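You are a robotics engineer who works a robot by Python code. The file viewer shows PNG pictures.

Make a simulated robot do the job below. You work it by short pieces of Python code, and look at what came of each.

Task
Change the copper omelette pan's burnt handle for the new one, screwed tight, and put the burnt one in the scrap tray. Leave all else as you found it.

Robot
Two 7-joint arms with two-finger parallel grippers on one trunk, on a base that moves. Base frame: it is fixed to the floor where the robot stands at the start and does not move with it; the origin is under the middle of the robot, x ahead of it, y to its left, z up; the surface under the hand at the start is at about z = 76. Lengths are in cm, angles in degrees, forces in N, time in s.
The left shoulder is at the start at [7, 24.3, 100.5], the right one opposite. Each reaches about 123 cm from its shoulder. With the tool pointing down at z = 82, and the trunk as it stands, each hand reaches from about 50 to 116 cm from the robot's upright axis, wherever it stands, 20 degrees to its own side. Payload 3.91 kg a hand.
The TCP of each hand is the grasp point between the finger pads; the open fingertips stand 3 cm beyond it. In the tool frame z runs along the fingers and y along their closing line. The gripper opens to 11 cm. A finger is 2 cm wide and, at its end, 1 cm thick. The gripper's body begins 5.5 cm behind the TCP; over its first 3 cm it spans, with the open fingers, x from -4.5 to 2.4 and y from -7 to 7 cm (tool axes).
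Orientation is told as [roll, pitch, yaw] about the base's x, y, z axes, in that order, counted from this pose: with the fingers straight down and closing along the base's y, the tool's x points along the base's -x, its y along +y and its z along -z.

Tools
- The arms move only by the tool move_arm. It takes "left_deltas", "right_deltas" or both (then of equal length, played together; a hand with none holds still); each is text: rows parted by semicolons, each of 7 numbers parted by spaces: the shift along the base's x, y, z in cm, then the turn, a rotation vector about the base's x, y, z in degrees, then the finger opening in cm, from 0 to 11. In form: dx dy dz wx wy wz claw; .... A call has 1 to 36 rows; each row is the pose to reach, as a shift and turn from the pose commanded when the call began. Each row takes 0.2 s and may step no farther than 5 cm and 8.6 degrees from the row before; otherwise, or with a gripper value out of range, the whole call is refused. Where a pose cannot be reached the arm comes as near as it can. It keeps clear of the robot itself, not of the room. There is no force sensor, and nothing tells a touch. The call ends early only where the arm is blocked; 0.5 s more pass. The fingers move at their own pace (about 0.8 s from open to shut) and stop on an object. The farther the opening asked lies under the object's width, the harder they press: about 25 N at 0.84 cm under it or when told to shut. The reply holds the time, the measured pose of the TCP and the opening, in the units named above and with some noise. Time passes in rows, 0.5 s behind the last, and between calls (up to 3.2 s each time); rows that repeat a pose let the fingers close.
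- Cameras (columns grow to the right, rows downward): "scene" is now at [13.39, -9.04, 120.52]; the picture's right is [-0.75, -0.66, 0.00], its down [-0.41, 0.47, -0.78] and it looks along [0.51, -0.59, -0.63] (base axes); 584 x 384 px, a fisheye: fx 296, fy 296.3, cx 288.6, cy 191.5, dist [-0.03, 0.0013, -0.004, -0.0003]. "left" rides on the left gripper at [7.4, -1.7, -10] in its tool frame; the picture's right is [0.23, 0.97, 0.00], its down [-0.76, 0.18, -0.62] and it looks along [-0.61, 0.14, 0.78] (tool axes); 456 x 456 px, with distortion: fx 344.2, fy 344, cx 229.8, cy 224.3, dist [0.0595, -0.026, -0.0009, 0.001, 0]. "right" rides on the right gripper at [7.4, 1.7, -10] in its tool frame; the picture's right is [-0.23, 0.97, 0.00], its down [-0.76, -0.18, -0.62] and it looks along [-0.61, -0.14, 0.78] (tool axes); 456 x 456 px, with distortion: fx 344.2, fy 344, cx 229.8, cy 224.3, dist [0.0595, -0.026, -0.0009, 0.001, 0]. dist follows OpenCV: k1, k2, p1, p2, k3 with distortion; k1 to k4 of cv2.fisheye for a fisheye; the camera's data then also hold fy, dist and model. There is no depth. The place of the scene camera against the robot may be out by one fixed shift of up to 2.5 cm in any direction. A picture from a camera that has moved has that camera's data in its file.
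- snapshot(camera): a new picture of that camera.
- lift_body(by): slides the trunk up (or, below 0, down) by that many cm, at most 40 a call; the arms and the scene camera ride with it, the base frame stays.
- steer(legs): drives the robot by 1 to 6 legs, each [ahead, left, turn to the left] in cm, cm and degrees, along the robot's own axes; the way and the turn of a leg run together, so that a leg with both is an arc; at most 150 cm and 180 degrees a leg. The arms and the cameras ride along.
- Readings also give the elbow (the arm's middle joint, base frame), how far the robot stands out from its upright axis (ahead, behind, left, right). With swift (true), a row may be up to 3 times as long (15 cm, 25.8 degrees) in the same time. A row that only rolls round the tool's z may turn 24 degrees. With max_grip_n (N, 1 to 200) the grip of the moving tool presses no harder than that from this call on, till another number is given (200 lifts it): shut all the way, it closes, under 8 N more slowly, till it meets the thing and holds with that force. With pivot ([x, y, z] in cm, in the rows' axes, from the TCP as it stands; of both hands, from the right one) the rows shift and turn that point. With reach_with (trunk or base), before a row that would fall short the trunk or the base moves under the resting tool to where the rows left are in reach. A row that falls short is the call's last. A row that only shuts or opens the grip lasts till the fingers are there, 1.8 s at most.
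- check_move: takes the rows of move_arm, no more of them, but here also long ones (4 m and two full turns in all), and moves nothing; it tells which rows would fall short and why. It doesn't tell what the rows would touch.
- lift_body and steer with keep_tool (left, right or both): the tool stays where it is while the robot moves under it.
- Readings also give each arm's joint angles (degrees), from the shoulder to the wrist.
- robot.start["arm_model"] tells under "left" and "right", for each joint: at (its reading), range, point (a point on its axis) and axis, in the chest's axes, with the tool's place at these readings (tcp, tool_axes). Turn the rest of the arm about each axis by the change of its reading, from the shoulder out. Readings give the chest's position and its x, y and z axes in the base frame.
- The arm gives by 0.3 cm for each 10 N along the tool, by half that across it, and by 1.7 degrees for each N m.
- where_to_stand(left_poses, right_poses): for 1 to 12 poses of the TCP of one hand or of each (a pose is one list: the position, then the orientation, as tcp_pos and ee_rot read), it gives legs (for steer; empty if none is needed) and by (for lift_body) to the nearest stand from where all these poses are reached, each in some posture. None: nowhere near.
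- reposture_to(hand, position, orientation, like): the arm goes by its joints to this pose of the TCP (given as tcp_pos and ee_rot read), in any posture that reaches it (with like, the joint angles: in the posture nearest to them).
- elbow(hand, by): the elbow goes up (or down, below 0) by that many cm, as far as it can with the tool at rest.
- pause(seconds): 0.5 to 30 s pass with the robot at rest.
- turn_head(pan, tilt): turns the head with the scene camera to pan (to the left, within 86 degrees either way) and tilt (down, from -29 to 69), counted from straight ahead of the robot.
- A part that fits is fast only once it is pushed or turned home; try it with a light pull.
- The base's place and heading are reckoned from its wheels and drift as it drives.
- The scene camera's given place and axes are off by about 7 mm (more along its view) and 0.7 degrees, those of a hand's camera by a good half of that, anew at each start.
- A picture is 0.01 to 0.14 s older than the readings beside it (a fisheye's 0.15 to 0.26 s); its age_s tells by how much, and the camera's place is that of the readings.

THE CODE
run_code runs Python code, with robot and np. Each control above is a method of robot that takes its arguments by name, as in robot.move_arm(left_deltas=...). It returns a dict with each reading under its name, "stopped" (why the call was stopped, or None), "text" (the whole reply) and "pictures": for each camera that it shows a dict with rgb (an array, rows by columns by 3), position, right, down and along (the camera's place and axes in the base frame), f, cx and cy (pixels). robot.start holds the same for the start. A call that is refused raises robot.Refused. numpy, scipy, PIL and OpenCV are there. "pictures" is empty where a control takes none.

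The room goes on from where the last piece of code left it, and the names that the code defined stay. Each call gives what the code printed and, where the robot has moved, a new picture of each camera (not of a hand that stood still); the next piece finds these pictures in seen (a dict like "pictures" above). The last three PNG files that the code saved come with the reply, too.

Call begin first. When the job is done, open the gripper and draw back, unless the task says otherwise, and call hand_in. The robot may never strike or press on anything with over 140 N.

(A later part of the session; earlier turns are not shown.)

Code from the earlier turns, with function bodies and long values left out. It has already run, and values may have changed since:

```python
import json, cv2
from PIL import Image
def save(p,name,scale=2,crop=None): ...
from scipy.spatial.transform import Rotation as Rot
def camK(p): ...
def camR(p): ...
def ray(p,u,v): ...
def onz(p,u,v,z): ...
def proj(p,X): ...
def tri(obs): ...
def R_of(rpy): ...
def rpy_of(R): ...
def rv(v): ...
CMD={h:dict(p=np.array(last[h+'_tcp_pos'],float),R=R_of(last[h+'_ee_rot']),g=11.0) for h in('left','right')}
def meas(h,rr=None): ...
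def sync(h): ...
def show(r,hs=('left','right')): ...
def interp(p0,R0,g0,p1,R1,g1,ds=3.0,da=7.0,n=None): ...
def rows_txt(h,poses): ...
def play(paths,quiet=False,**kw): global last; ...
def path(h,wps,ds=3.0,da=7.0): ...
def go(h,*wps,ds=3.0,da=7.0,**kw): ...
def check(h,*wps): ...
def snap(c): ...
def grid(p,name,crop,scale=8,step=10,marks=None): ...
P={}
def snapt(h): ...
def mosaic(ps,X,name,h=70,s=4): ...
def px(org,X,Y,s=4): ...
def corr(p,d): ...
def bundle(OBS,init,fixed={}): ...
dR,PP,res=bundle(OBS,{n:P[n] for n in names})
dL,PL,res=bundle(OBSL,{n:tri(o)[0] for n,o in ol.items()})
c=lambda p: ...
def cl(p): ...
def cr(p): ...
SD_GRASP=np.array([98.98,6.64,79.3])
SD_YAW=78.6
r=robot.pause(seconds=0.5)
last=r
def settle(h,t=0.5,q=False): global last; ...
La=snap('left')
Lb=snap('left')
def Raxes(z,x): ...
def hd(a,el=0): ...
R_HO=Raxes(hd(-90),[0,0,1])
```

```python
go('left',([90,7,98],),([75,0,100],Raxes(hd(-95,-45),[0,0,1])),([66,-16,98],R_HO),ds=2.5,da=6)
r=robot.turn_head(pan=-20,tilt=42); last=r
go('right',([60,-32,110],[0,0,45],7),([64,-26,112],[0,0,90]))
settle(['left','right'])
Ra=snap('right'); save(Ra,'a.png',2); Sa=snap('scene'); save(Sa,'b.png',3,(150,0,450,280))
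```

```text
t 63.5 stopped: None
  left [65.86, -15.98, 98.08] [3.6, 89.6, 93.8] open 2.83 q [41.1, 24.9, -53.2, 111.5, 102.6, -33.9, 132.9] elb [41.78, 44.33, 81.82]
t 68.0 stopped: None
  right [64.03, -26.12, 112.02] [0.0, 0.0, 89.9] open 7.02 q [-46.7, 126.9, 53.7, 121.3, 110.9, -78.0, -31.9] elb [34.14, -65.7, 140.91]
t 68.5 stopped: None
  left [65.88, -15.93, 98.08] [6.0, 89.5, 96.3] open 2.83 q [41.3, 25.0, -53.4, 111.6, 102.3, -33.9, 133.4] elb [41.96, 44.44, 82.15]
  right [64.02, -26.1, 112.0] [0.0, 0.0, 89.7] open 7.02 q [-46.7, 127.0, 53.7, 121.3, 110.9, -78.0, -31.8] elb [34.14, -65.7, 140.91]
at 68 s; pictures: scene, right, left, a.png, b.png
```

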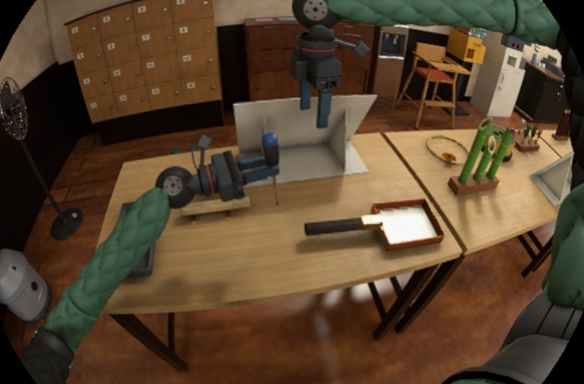

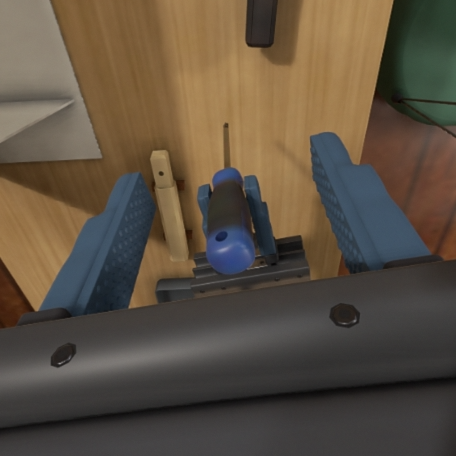

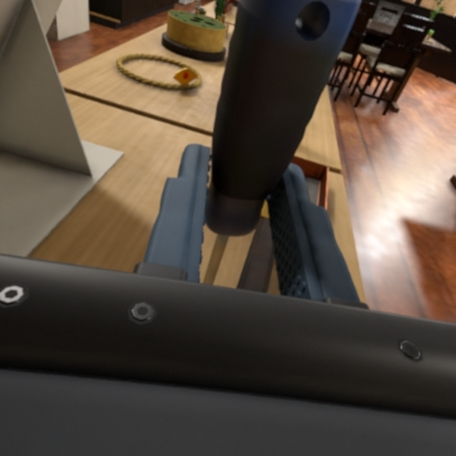

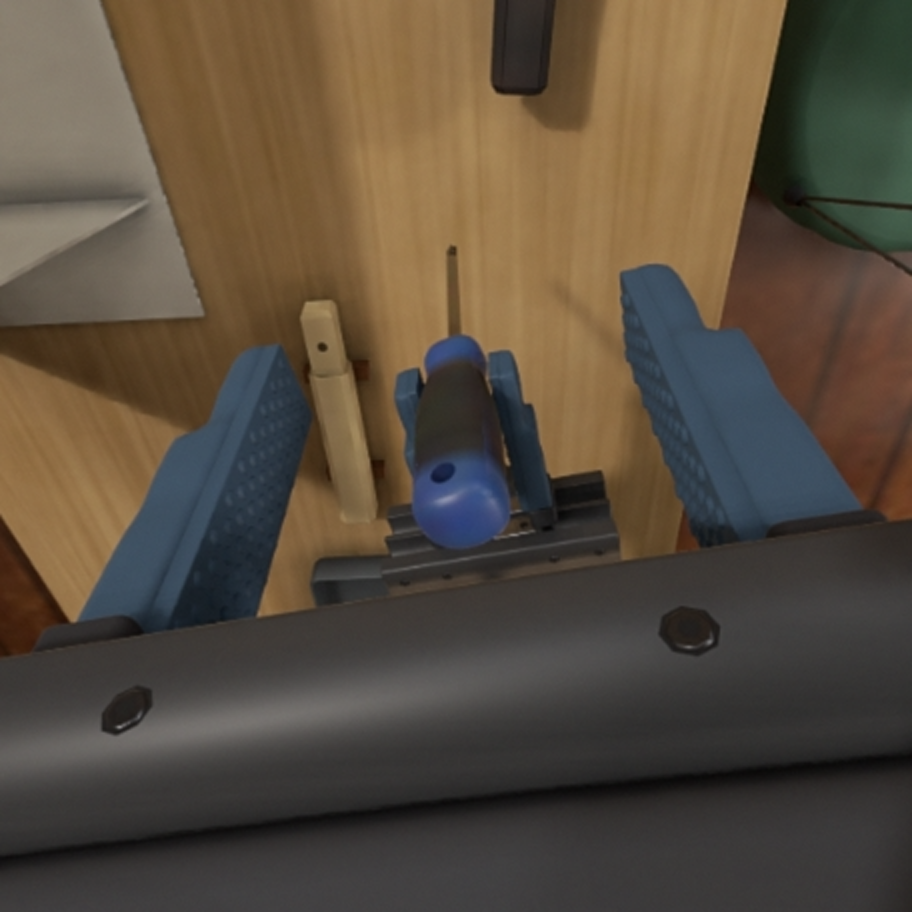

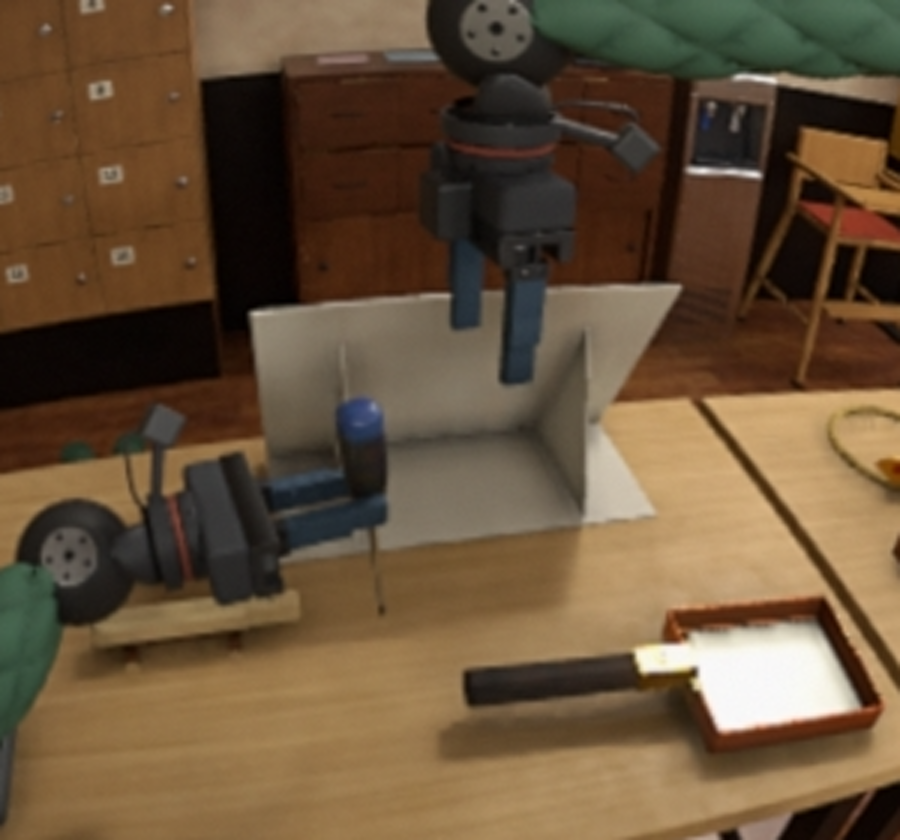

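```python
r=robot.elbow(hand='left',by=18); last=r; show(r,['left'])
settle('left'); Ra=snap('right')
go('right',([57,-24,112],[0,-10,30]),([57,-20,106],[0,-25,0]),quiet=True); settle(['left','right'])
Rb=snap('right'); grid(Rb,'a.png',(130,20,330,300),4); grid(Ra,'b.png',(170,100,290,290),5)
```

```text
t 70.6 stopped: None
  left [65.9, -15.94, 98.02] [2.9, 89.5, 93.1] open 2.83 q [66.9, 33.6, -85.0, 111.6, 158.9, -12.7, 89.8] elb [50.59, 51.04, 100.38]
t 71.1 stopped: None
  left [65.91, -15.95, 98.03] [4.8, 89.6, 94.9] open 2.83 q [66.9, 33.6, -84.9, 111.6, 158.8, -12.7, 89.9] elb [50.59, 51.04, 100.38]
t 74.8 stopped: None
  left [65.92, -15.92, 98.02] [7.1, 89.6, 97.3] open 2.83 q [67.2, 33.6, -85.0, 111.6, 158.9, -12.6, 90.1] elb [50.29, 51.18, 100.32]
  right [57.25, -20.15, 106.06] [0.7, -24.8, -0.4] open 7.02 q [-42.4, 130.4, 45.3, 141.3, 77.3, -61.5, 89.5] elb [33.88, -63.66, 144.02]
at 75 s; pictures: scene, right, a.png, b.png
```

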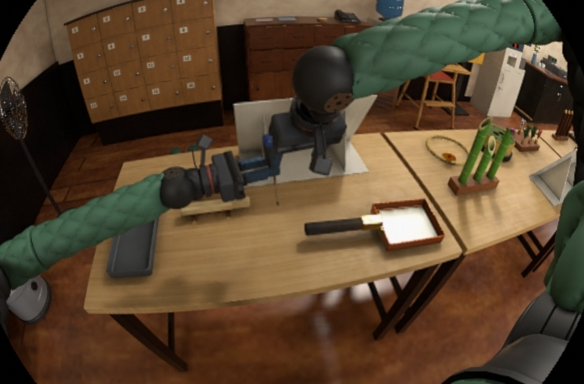

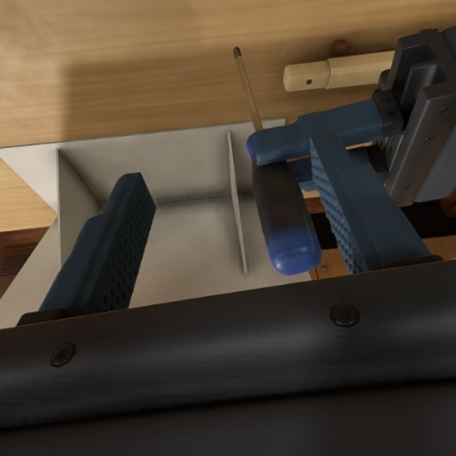

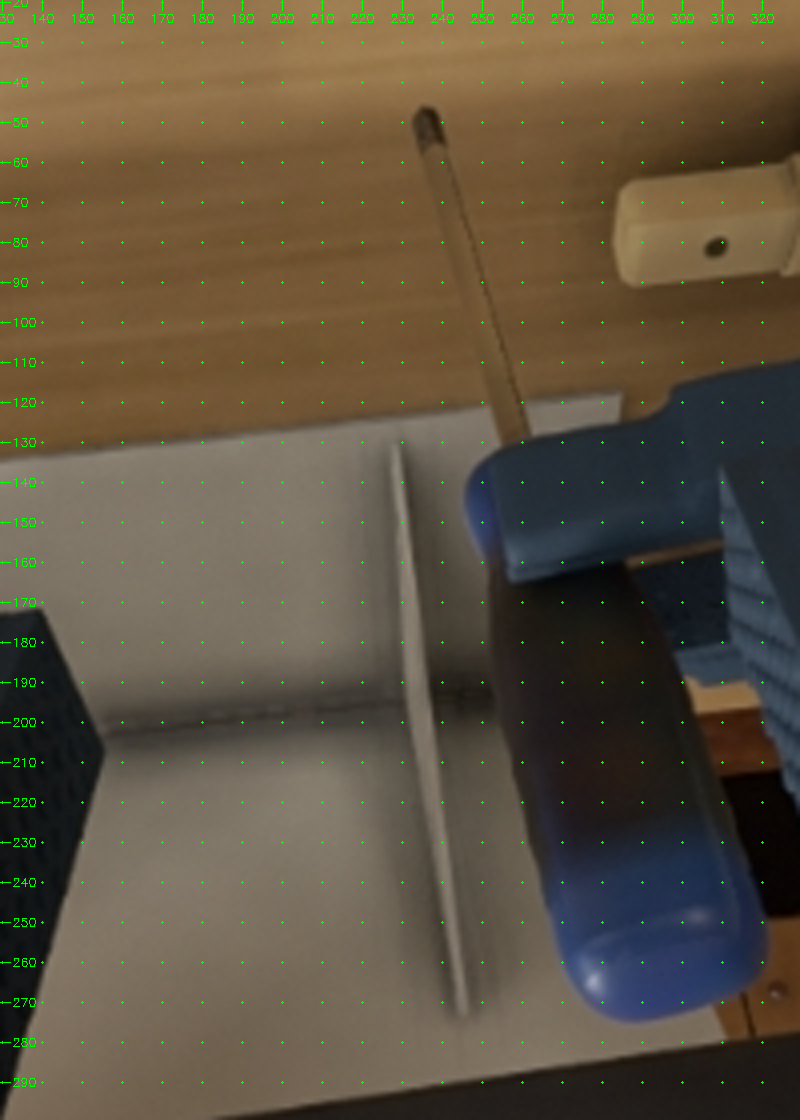

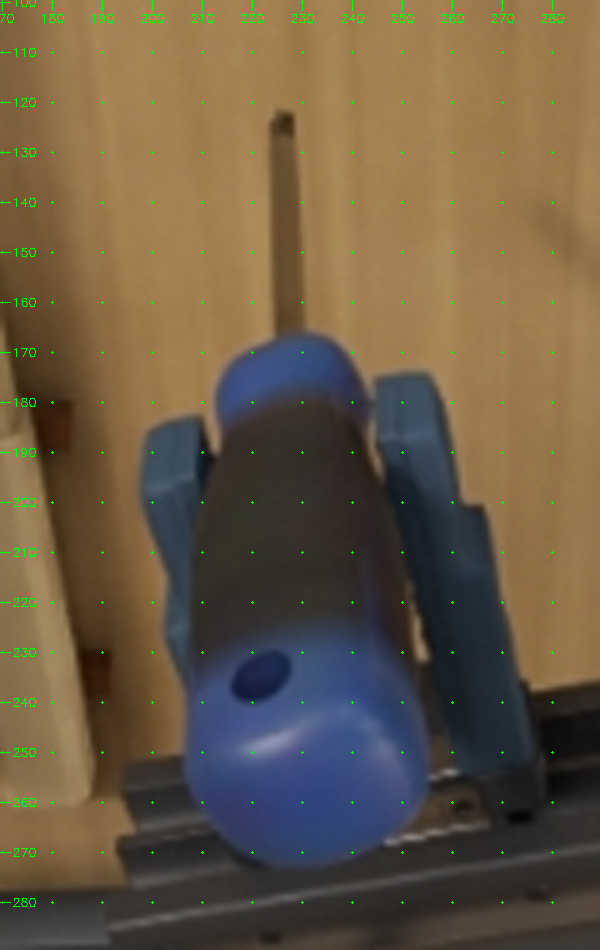

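```python
def plane(p,a,b):
    o,d1=ray(p,*a);_,d2=ray(p,*b);n=np.cross(d1,d2);n/=np.linalg.norm(n);return n,n@o
def axis2(pl,z):
    A=np.array([n for n,_ in pl]);b=np.array([c for _,c in pl])
    xy=np.linalg.lstsq(A[:,:2],b-A[:,2]*z,rcond=None)[0];return np.array([*xy,z])
pl=[plane(cr(Rb),(236,48),(295,250)),plane(cr(Ra),(226,123),(231,252))]
for z in (85.5,98,102,106): print(axis2(pl,z))
pl2=[plane(cr(Rb),(236,48),(258,128)),plane(cr(Ra),(226,123),(227.3,165))]
for z in (85.5,98,102,106): print(axis2(pl2,z))
print(tri([(cr(Rb),235.7,46.5),(cr(Ra),226,122)]))
```

```text
[ 65.85 -19.05  85.5 ]
[ 65.81 -18.13  98.  ]
[ 65.8  -17.83 102.  ]
[ 65.79 -17.54 106.  ]
[ 65.85 -19.05  85.5 ]
[ 65.84 -18.23  98.  ]
[ 65.83 -17.97 102.  ]
[ 65.83 -17.71 106.  ]
(array([ 65.87, -19.12,  85.16]), [0.08, 0.08])
at 75 s; pictures: none, as the robot has not moved
```

```python
sync('right')
ax=np.array([0.003,-0.071,-1]);ax/=np.linalg.norm(ax)
HO_R=Raxes(ax,[0,-1,0]); HO_P=np.array([65.81,-17.85,102.5])
go('right',([57,-22,113],[0,-10,30]),(HO_P-ax*10,HO_R,6),quiet=True)
def fine(h,p,R,n=2,tol=0.04):
    for i in range(n):
        settle(h,0.5,True); pm,Rm=meas(h)
        e=np.array(p)-pm; w=Rot.from_matrix(R@Rm.T).as_rotvec(degrees=True)
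        if np.linalg.norm(e)<tol and np.linalg.norm(w)<0.2: break
        CMD[h]['p'],CMD[h]['R']=pm,Rm
        go(h,(p,R),quiet=True)
    settle(h,0.5)
fine('right',HO_P-ax*10,HO_R)
go('right',(HO_P,),ds=1.5,quiet=True); fine('right',HO_P,HO_R)
save(snap('right'),'a.png',2); save(snap('left'),'b.png',2)
```

```text
t 80.5 stopped: None
  right [65.77, -17.08, 112.4] [-0.4, 4.2, 89.6] open 5.98 q [-49.5, 138.4, 56.9, 118.5, 112.0, -77.3, -24.4] elb [40.72, -57.69, 144.71]
t 85.2 stopped: None
  right [65.86, -17.95, 102.46] [-0.2, 4.2, 90.0] open 5.98 q [-55.2, 138.8, 52.3, 120.4, 104.4, -70.4, -22.2] elb [43.34, -57.65, 140.76]
at 85 s; pictures: scene, right, a.png, b.png
```

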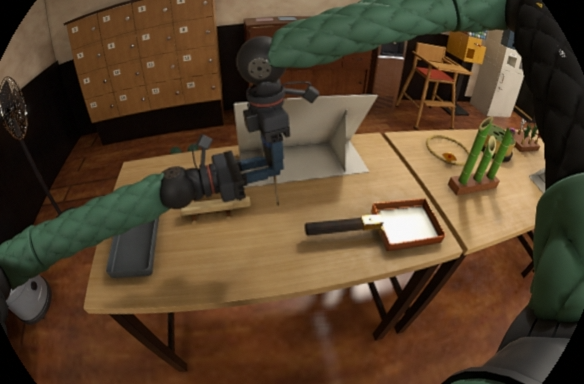

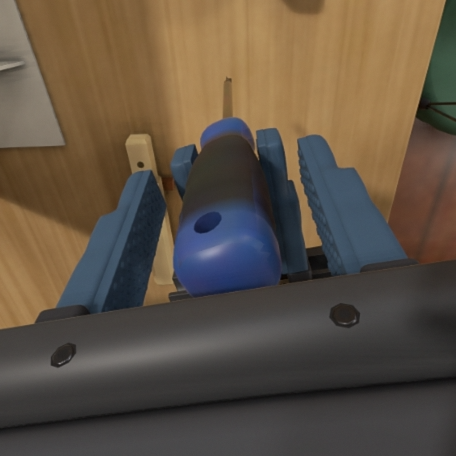

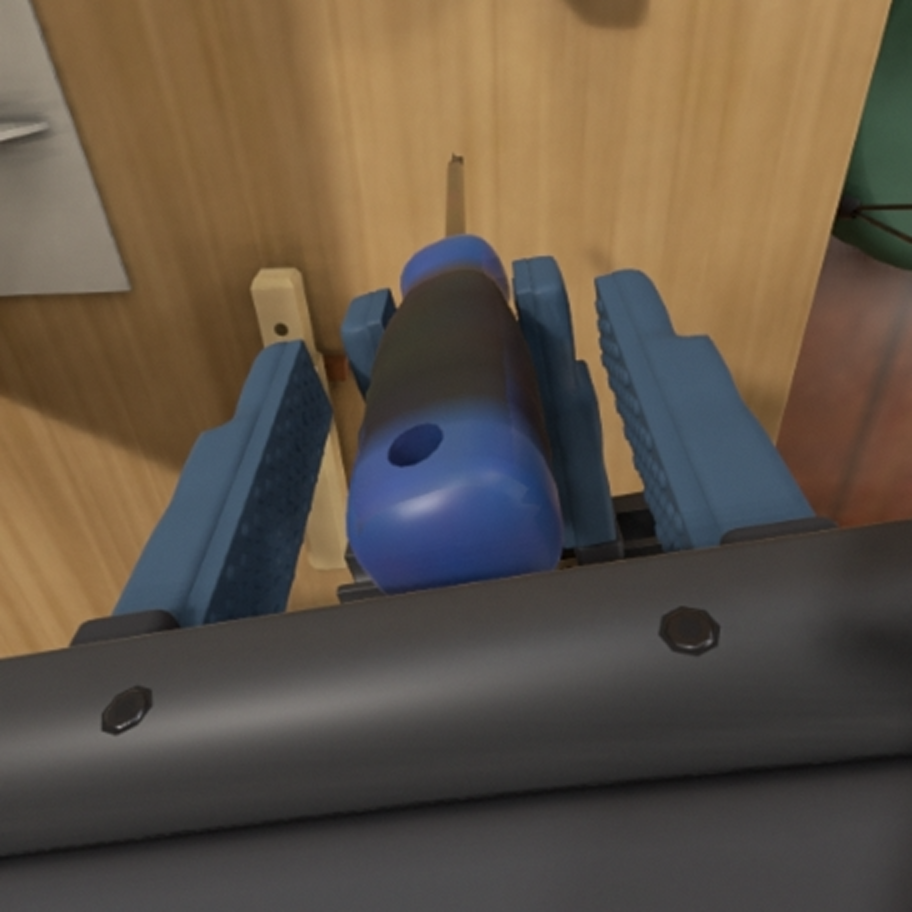

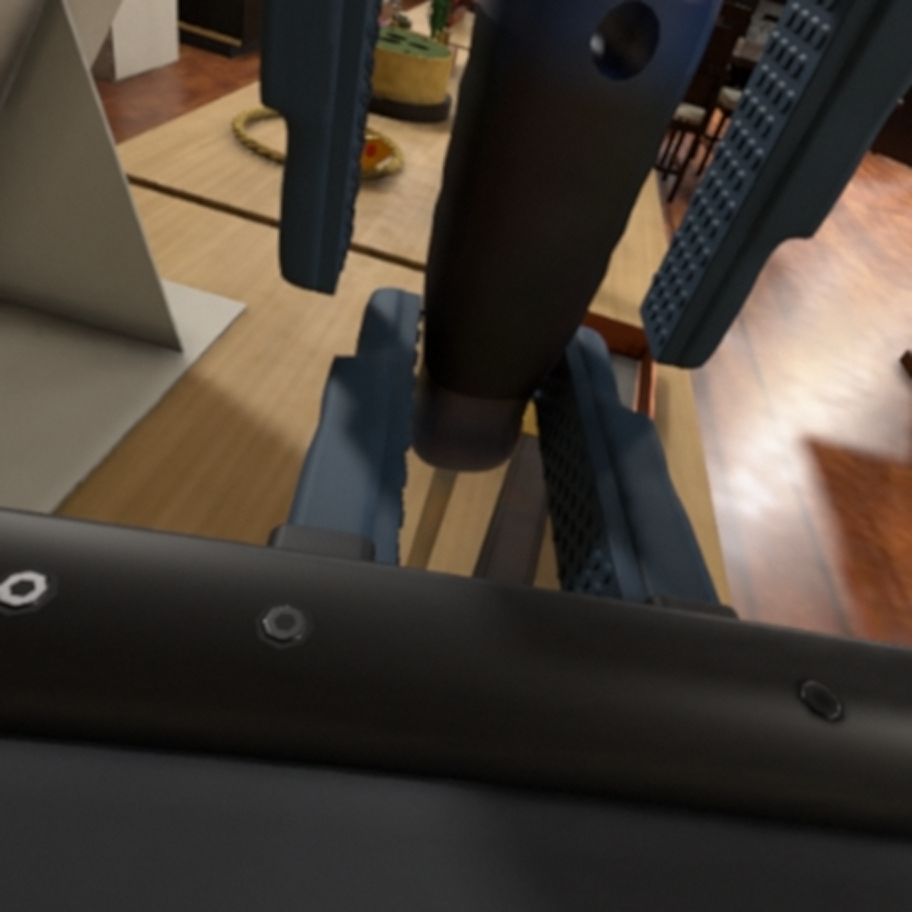

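```python
go('right',(None,None,0)); settle(['left','right'])
HO_REC=dict(left=meas('left'),right=meas('right'))
Rc=snap('right')
if 2.5<last['right_opening']<3.8:
    sync('left')
    go('left',(None,None,7),quiet=True)
    go('left',(CMD['left']['p']+[0,7,0],),ds=1.5,quiet=True); settle(['left','right'])
Rd=snap('right'); 
pm,Rm=meas('right')
grid(Rd,'a.png',(170,55,290,300),4,marks=proj(cr(Rd),[pm+Rm@[0,0,z] for z in (-3,0,7,12,17.4)]))
save(snap('left'),'b.png',2)
```

```text
t 86.0 stopped: None
  right [65.82, -17.93, 102.5] [-0.4, 4.1, 90.1] open 3.3 q [-55.1, 138.8, 52.2, 120.5, 104.2, -70.3, -22.0] elb [43.03, -57.77, 140.92]
t 86.5 stopped: None
  left [65.9, -15.95, 98.0] [-18.1, 89.5, 72.0] open 2.82 q [67.2, 33.6, -85.0, 111.8, 158.7, -12.5, 90.0] elb [50.25, 51.13, 100.32]
  right [65.83, -17.92, 102.49] [-0.4, 4.1, 90.1] open 3.3 q [-55.1, 138.8, 52.2, 120.5, 104.3, -70.3, -22.0] elb [43.03, -57.77, 140.92]
t 89.5 stopped: None
  left [65.88, -8.88, 97.88] [-20.5, 89.5, 69.7] open 7.05 q [57.9, 39.4, -73.9, 114.2, 140.6, -20.4, 105.1] elb [45.21, 55.81, 96.19]
  right [65.91, -17.74, 102.45] [-0.4, 4.1, 90.1] open 3.3 q [-55.3, 138.8, 52.1, 120.4, 104.0, -70.0, -22.0] elb [43.42, -57.47, 141.22]
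at 89 s; pictures: scene, right, left, a.png, b.png
```

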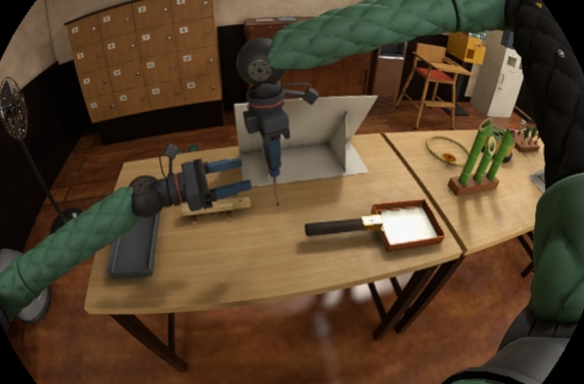

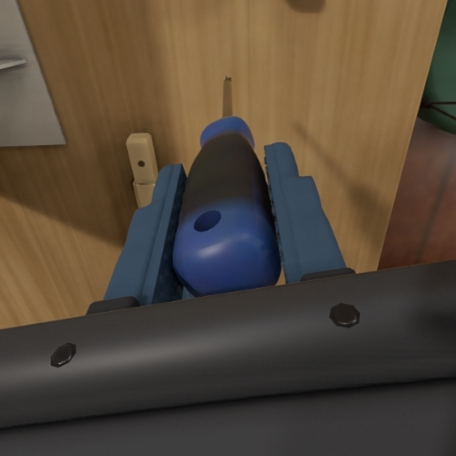

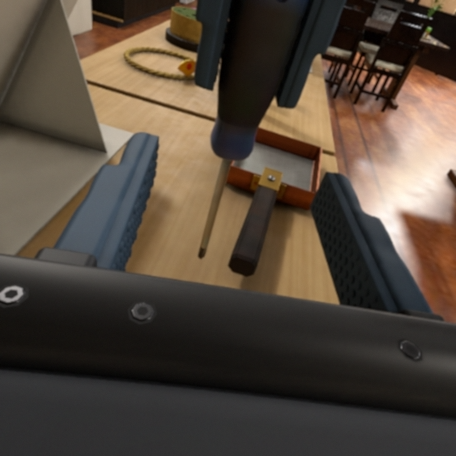

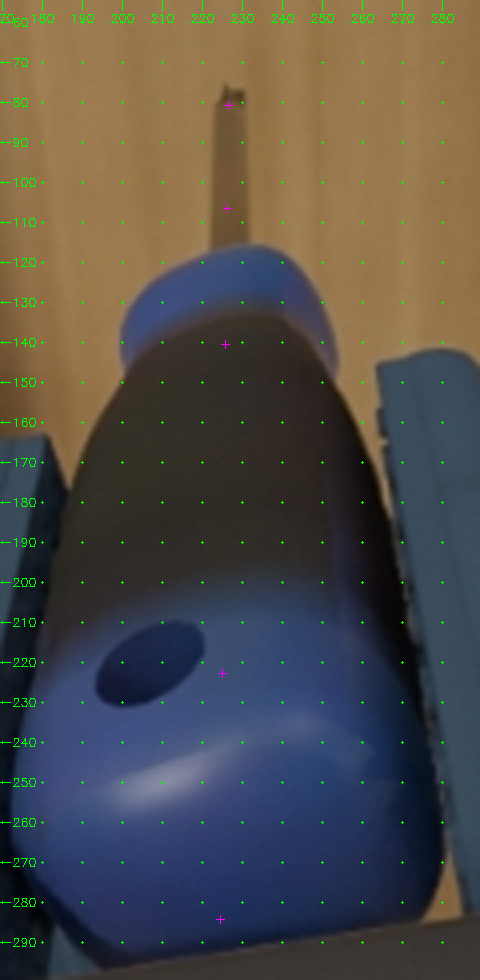

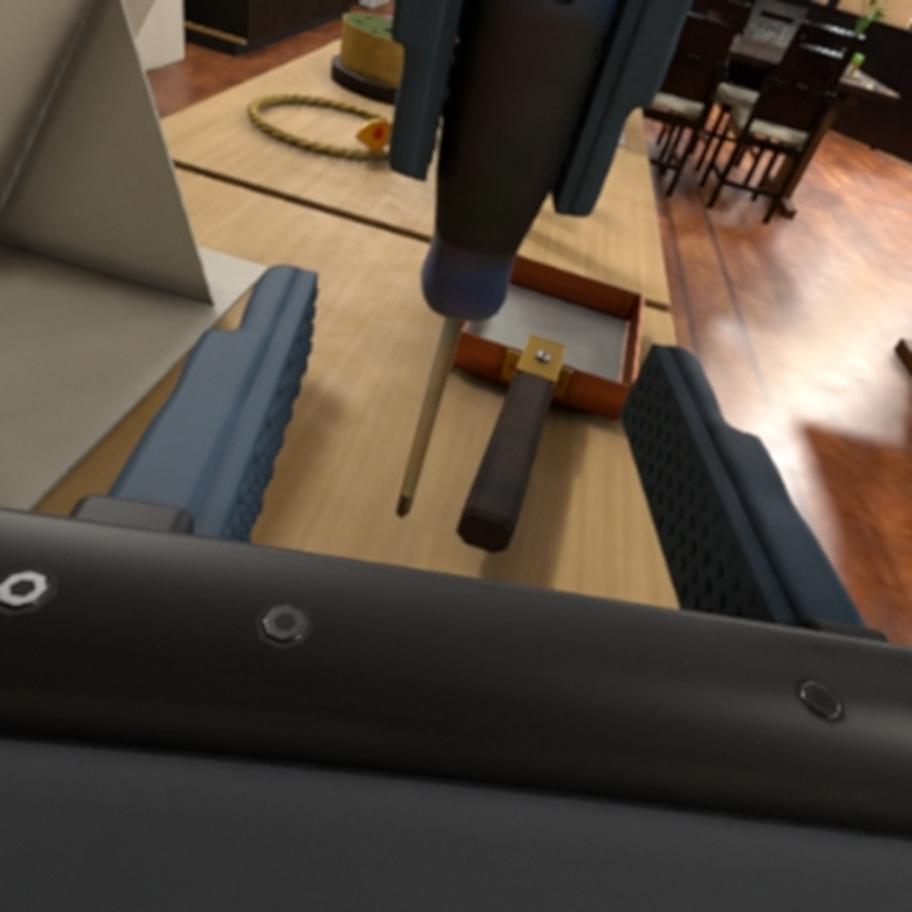

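```python
sync('right');sync('left')
sc=P['screw']
go('right',([62,-28,106],[0,0,90]),([sc[0],sc[1],105],[0,0,75]),quiet=True)
PAN_A=75.7
R_LV=Raxes(hd(PAN_A+180,-15),[0,0,1])
go('left',([62,-20,95],R_LV),(np.array([sc[0],sc[1],89.5])+hd(PAN_A)*6,),quiet=True)
settle(['left','right'])
Lc=snap('left'); save(Lc,'a.png',2)
```

```text
t 94.8 stopped: None
  left [58.29, -35.54, 89.7] [0.8, 75.1, 76.8] open 7.05 q [72.6, 12.3, -96.2, 99.8, 129.8, -16.5, 118.6] elb [58.14, 32.03, 102.31]
  right [56.48, -41.6, 105.02] [0.2, 0.0, 74.9] open 3.3 q [-37.3, 106.2, 39.1, 128.8, 100.1, -82.5, -26.7] elb [19.97, -75.62, 130.45]
at 95 s; pictures: scene, right, left, a.png
```

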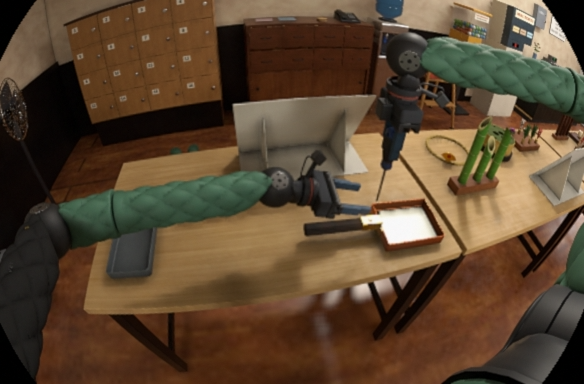

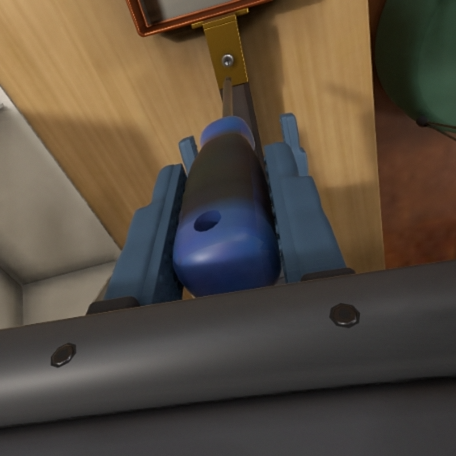

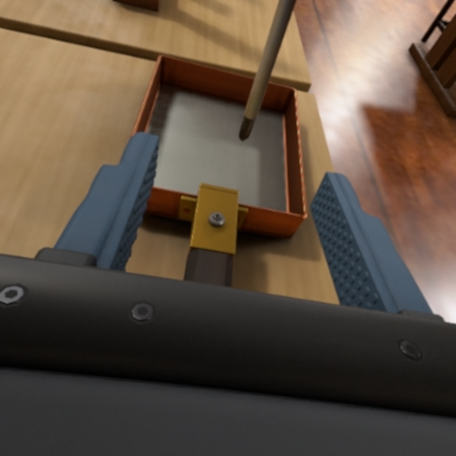

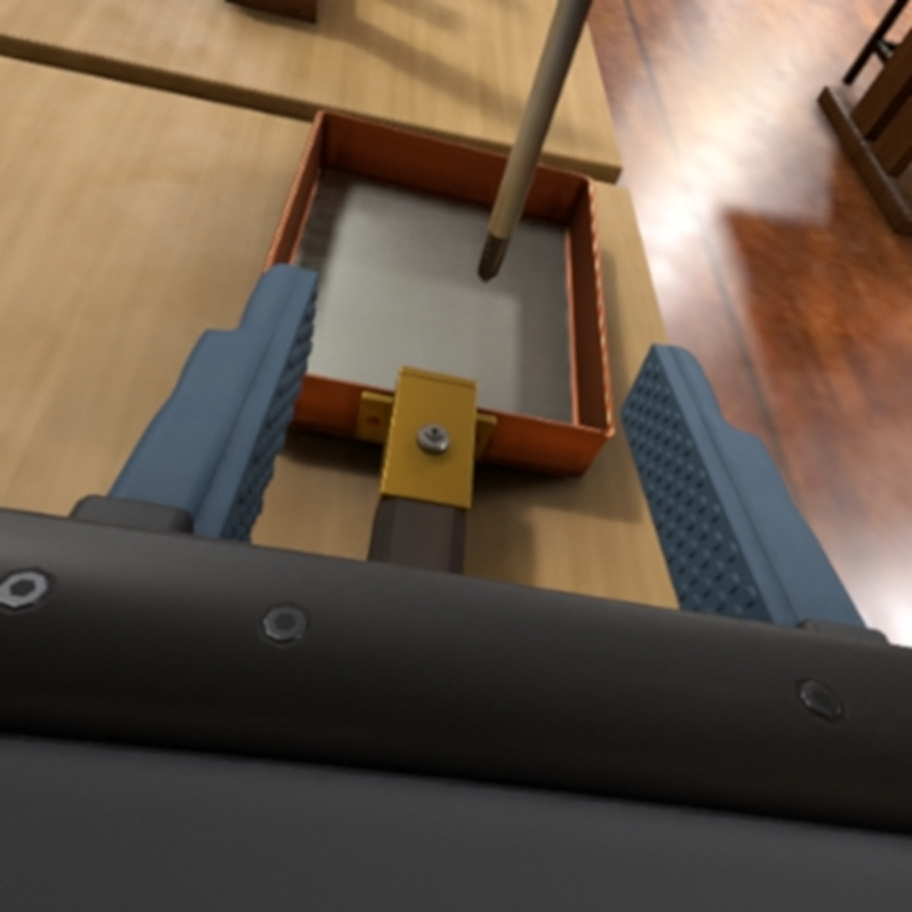

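```python
def rollpath(h,deg,step=15,dz=0,piv=None):
    c=CMD[h];n=max(1,int(np.ceil(abs(deg)/step)));out=[]
    axv=-c['R'][:,2]
    for i in range(1,n+1):
        Rr=rv(axv*deg*i/n);out.append((c['p']+np.array([0,0,dz*i/n]),Rr@c['R'],c['g']))
    return out
RUN=[]
def rec():
    settle('right',0.6,True); p=snap('left'); RUN.append((p,meas('right'),snap('right'))); show(last,['right'])
rec()
for d in (90,-180,-90):
    play({'right':rollpath('right',d)},quiet=True); rec()
ims=[]
for p,(pm,Rm),_ in RUN:
    grid(p,'t.png',(220,95,275,150),10,marks=proj(cl(p),[pm+Rm@[0,0,17.4],pm+Rm@[0,0,15]])); ims.append(np.array(Image.open('t.png')))
Image.fromarray(np.vstack([np.hstack(ims[:2]),np.hstack(ims[2:])])).save('a.png')
import os; os.remove('t.png')
```

```text
t 95.4 stopped: None
  right [56.49, -41.56, 105.03] [0.2, 0.0, 74.9] open 3.3 q [-37.3, 106.2, 39.1, 128.8, 100.1, -82.5, -26.7] elb [19.75, -75.52, 130.58]
t 97.5 stopped: None
  right [56.43, -41.37, 105.02] [-0.1, -0.2, 164.6] open 3.3 q [-39.8, 105.5, 41.8, 128.9, 99.5, -83.3, -116.1] elb [20.1, -75.67, 129.88]
t 100.9 stopped: None
  right [56.46, -41.42, 105.06] [0.0, 0.0, -15.0] open 3.3 q [-34.0, 107.6, 35.1, 128.9, 100.7, -80.8, 63.1] elb [19.76, -75.02, 132.06]
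t 103.1 stopped: None
  right [56.5, -41.45, 105.07] [-0.3, 0.1, -105.1] open 3.3 q [-30.2, 109.1, 30.4, 128.8, 102.1, -78.8, 152.5] elb [19.58, -74.85, 133.59]
at 103 s; pictures: scene, right, a.png
```

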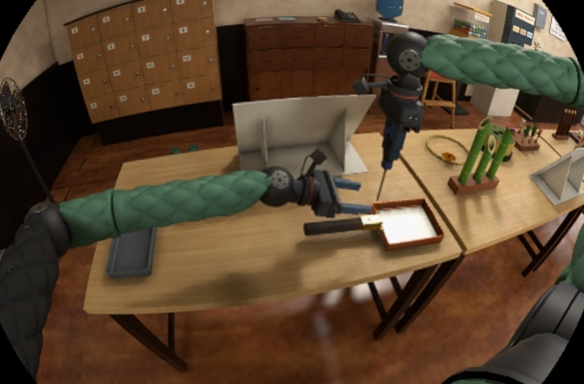

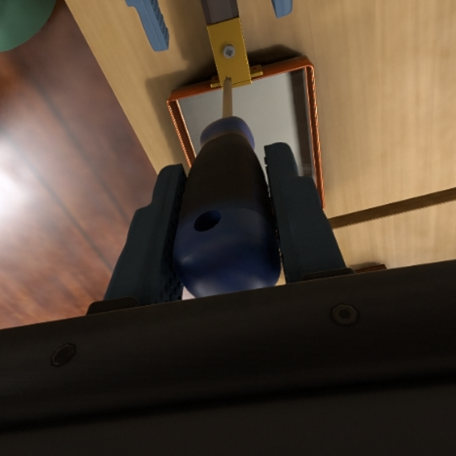

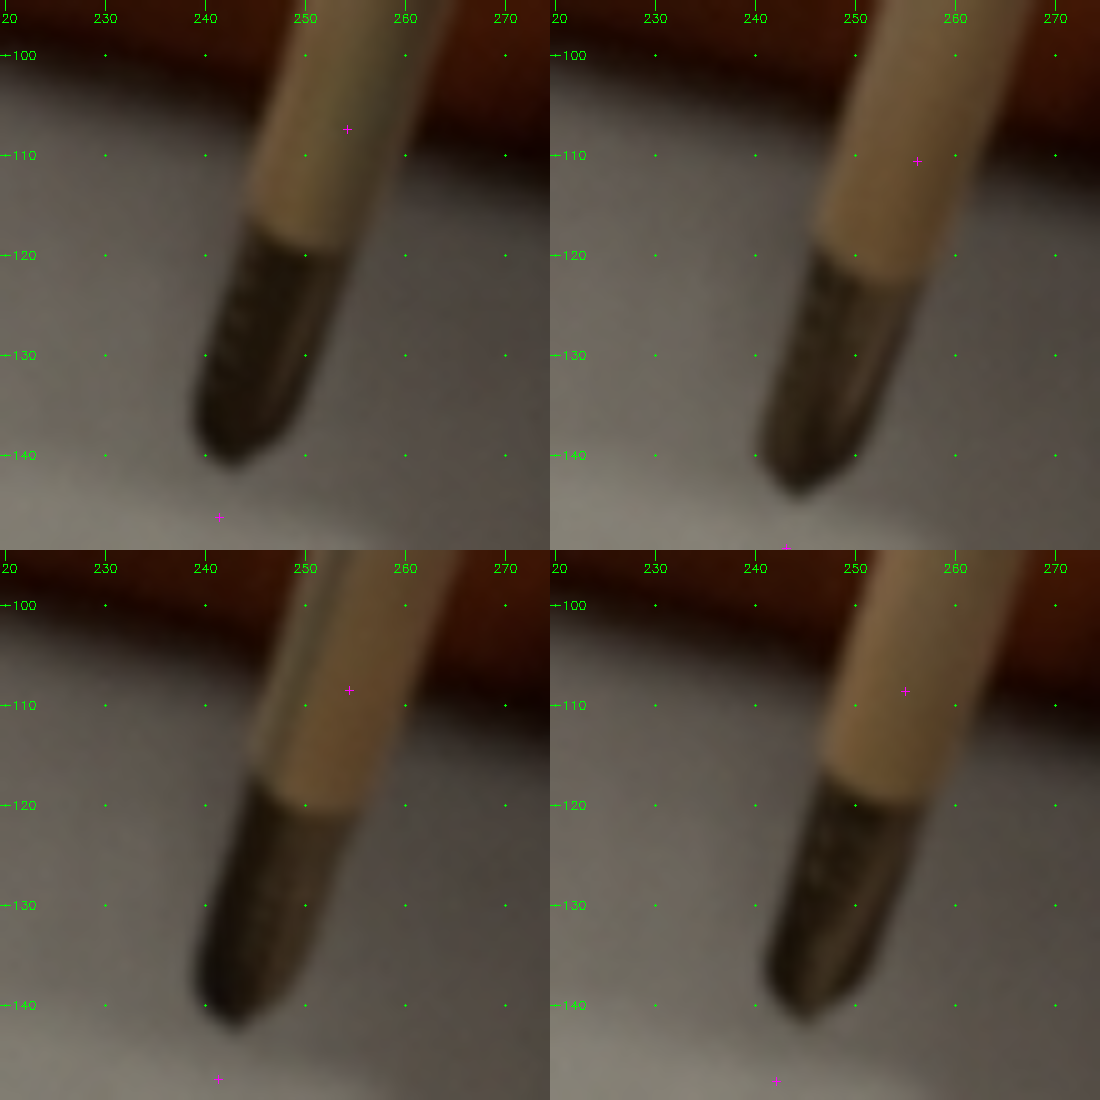

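```python
ims=[]
for i in range(6):
    if i: play({'right':rollpath('right',15)},quiet=True)
    settle('right',0.5,True)
    im=np.mean([snap('left')['rgb'].astype(float) for k in range(4)],0)
    c_=np.clip((im[110:150,230:265]/130)**0.7*255,0,255).astype(np.uint8)
    c_=cv2.resize(c_,None,fx=10,fy=10,interpolation=cv2.INTER_CUBIC); cv2.putText(c_,str(last['right_ee_rot'][2]),(5,20),0,0.7,(255,255,0),2); ims.append(c_)
Image.fromarray(np.vstack([np.hstack(ims[:3]),np.hstack(ims[3:])])).save('a.png'); show(last)
```

```text
t 109.2 stopped: None
  left [58.22, -35.51, 89.65] [0.8, 75.1, 76.8] open 7.05 q [72.7, 12.3, -96.2, 99.8, 129.9, -16.5, 118.7] elb [57.93, 32.19, 102.3]
  right [56.52, -41.48, 105.03] [0.0, 0.1, -30.4] open 3.3 q [-33.1, 107.8, 34.1, 128.9, 101.1, -80.4, 78.3] elb [19.72, -75.05, 132.11]
at 109 s; pictures: scene, right, a.png
```

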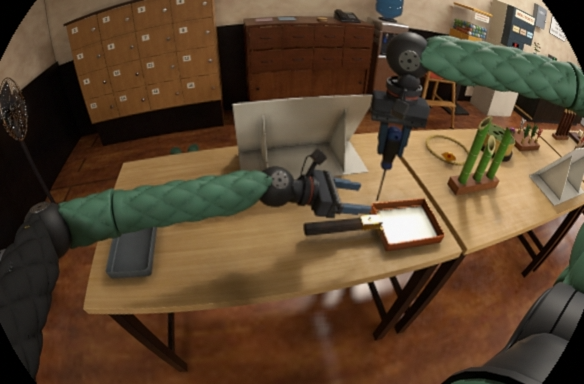

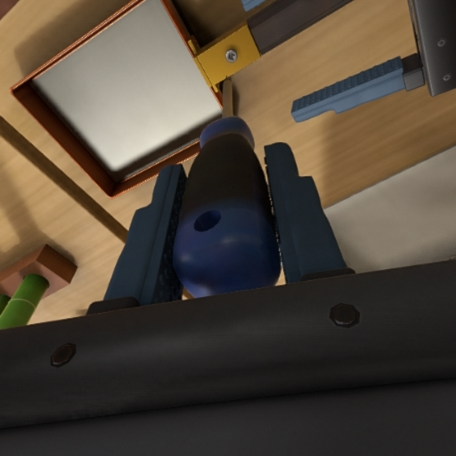

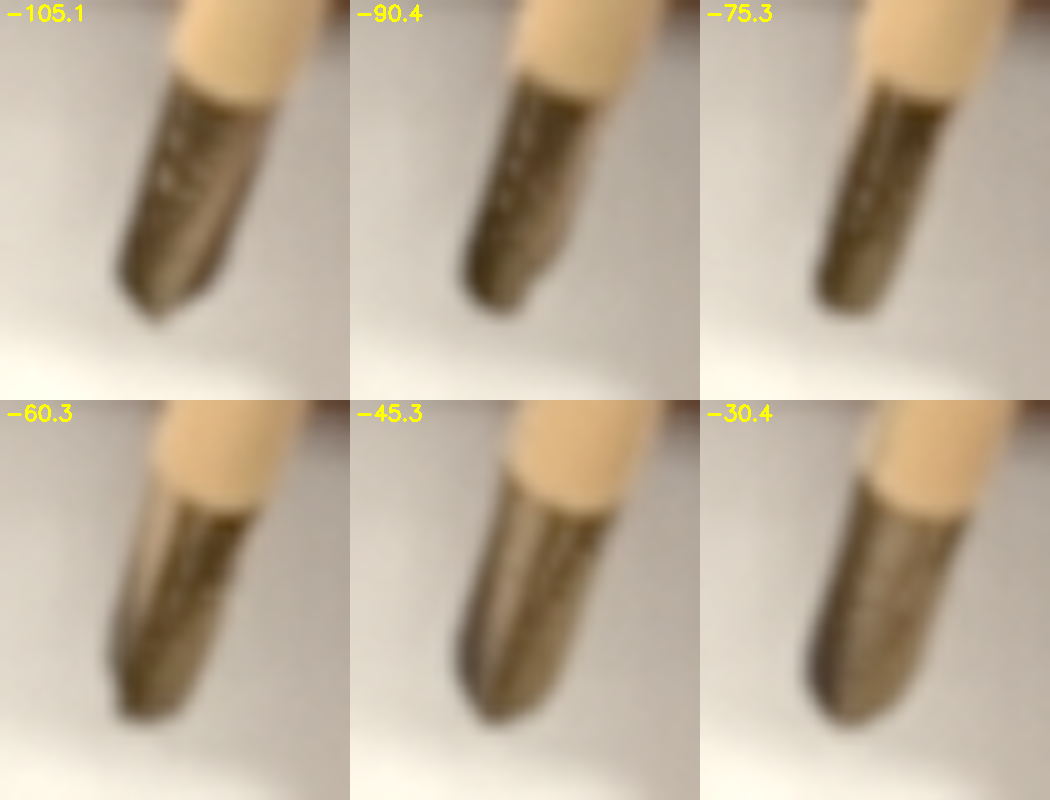

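```python
print(proj(cl(Lc),sc), onz(cl(Lc),216.7,217.7,sc[2]))
PAN_A=75.8; u=hd(PAN_A); HZ=79.9
sync('right'); go('right',([sc[0],sc[1],107],[0,0,-18]),quiet=True)
R_LH=Raxes(hd(PAN_A+180,-45),[0,0,1])
LH_P=np.array([sc[0],sc[1],HZ+1.2])+u*6.0
sync('left')
go('left',(LH_P+u*4+[0,0,7],R_LH,6),quiet=True)
fine('left',LH_P+u*2+[0,0,4],R_LH)
Ld=snap('left')
m=[np.array([sc[0],sc[1],81.05])+u*s for s in (0,2.3,4,6,8,10)]
grid(Ld,'a.png',(100,0,380,300),3,20,marks=proj(cl(Ld),m))
```

```text
[215.07 218.52] [ 56.52 -41.39  81.41]
t 114.3 stopped: None
  left [58.68, -33.57, 84.99] [0.0, 45.0, 75.8] open 6.07 q [101.2, 0.4, -123.4, 100.0, 128.9, -12.8, 141.0] elb [60.54, 21.43, 127.16]
at 114 s; pictures: scene, right, left, a.png
```

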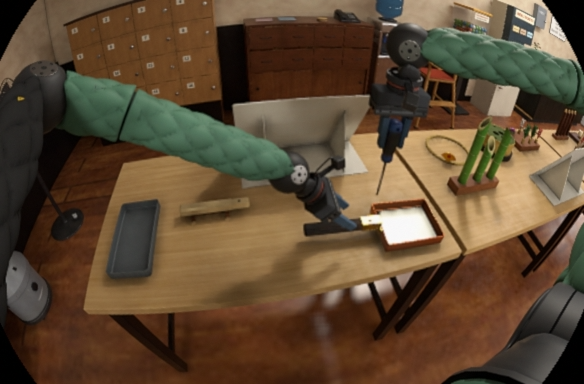

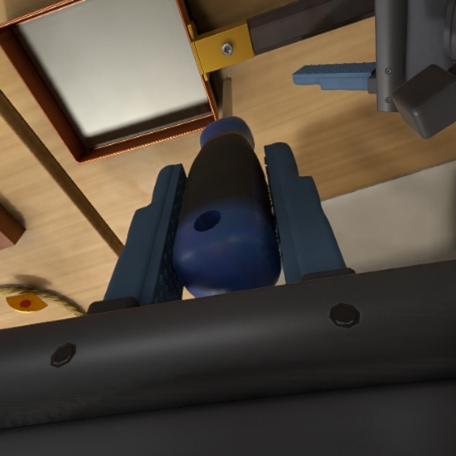

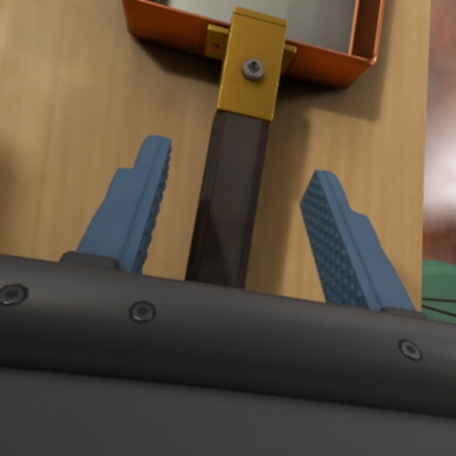

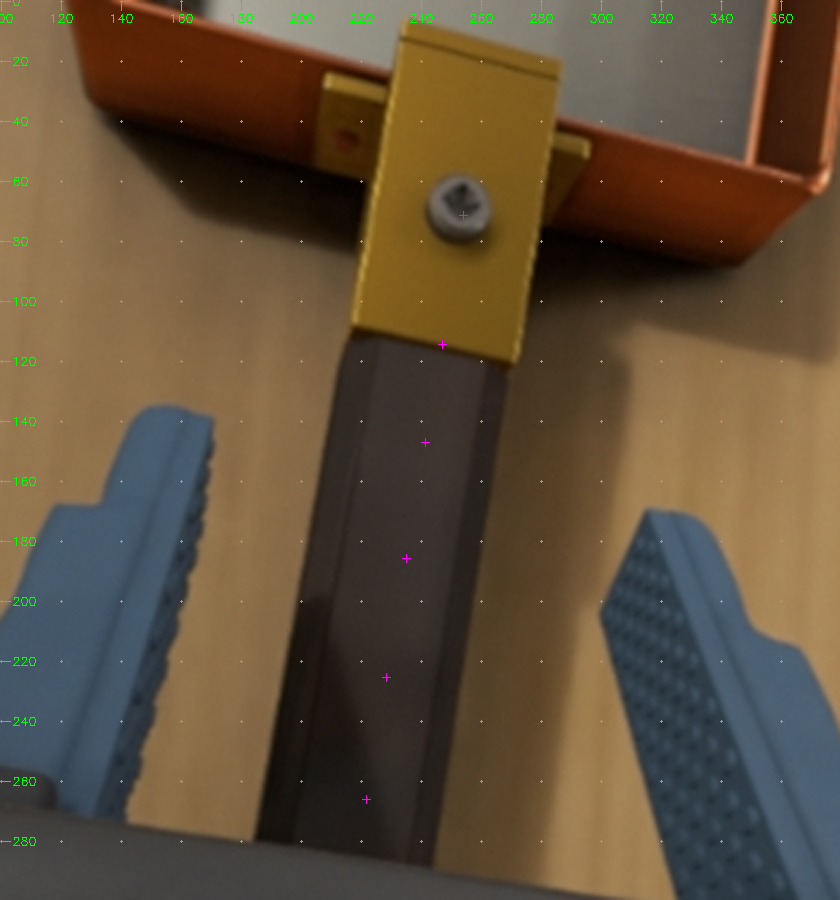

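```python
vx=hd(PAN_A-90)
LH_P=LH_P+vx*0.08
go('left',(LH_P,),ds=1.0,quiet=True); fine('left',LH_P,R_LH)
Le=snap('left')
go('left',(None,None,0),quiet=True); settle(['left','right'])
Lf=snap('left'); save(Le,'a.png',2); save(Lf,'b.png',2)
Sb=snap('scene'); save(Sb,'c.png',5,(280,140,460,260))
```

```text
t 118.2 stopped: None
  left [58.24, -35.57, 81.05] [-0.2, 44.9, 75.5] open 6.07 q [98.2, -2.6, -125.0, 96.9, 127.7, -11.1, 141.0] elb [60.69, 18.49, 123.95]
t 119.5 stopped: None
  left [58.19, -35.43, 81.1] [0.1, 45.4, 75.8] open 2.88 q [97.7, -2.2, -124.6, 96.9, 127.7, -11.2, 140.7] elb [60.46, 19.19, 124.01]
  right [56.71, -41.25, 107.05] [0.1, -0.1, -18.0] open 3.3 q [-33.4, 107.6, 36.8, 128.6, 102.2, -82.3, 66.0] elb [19.83, -75.09, 132.36]
at 120 s; pictures: scene, left, a.png, b.png, c.png
```

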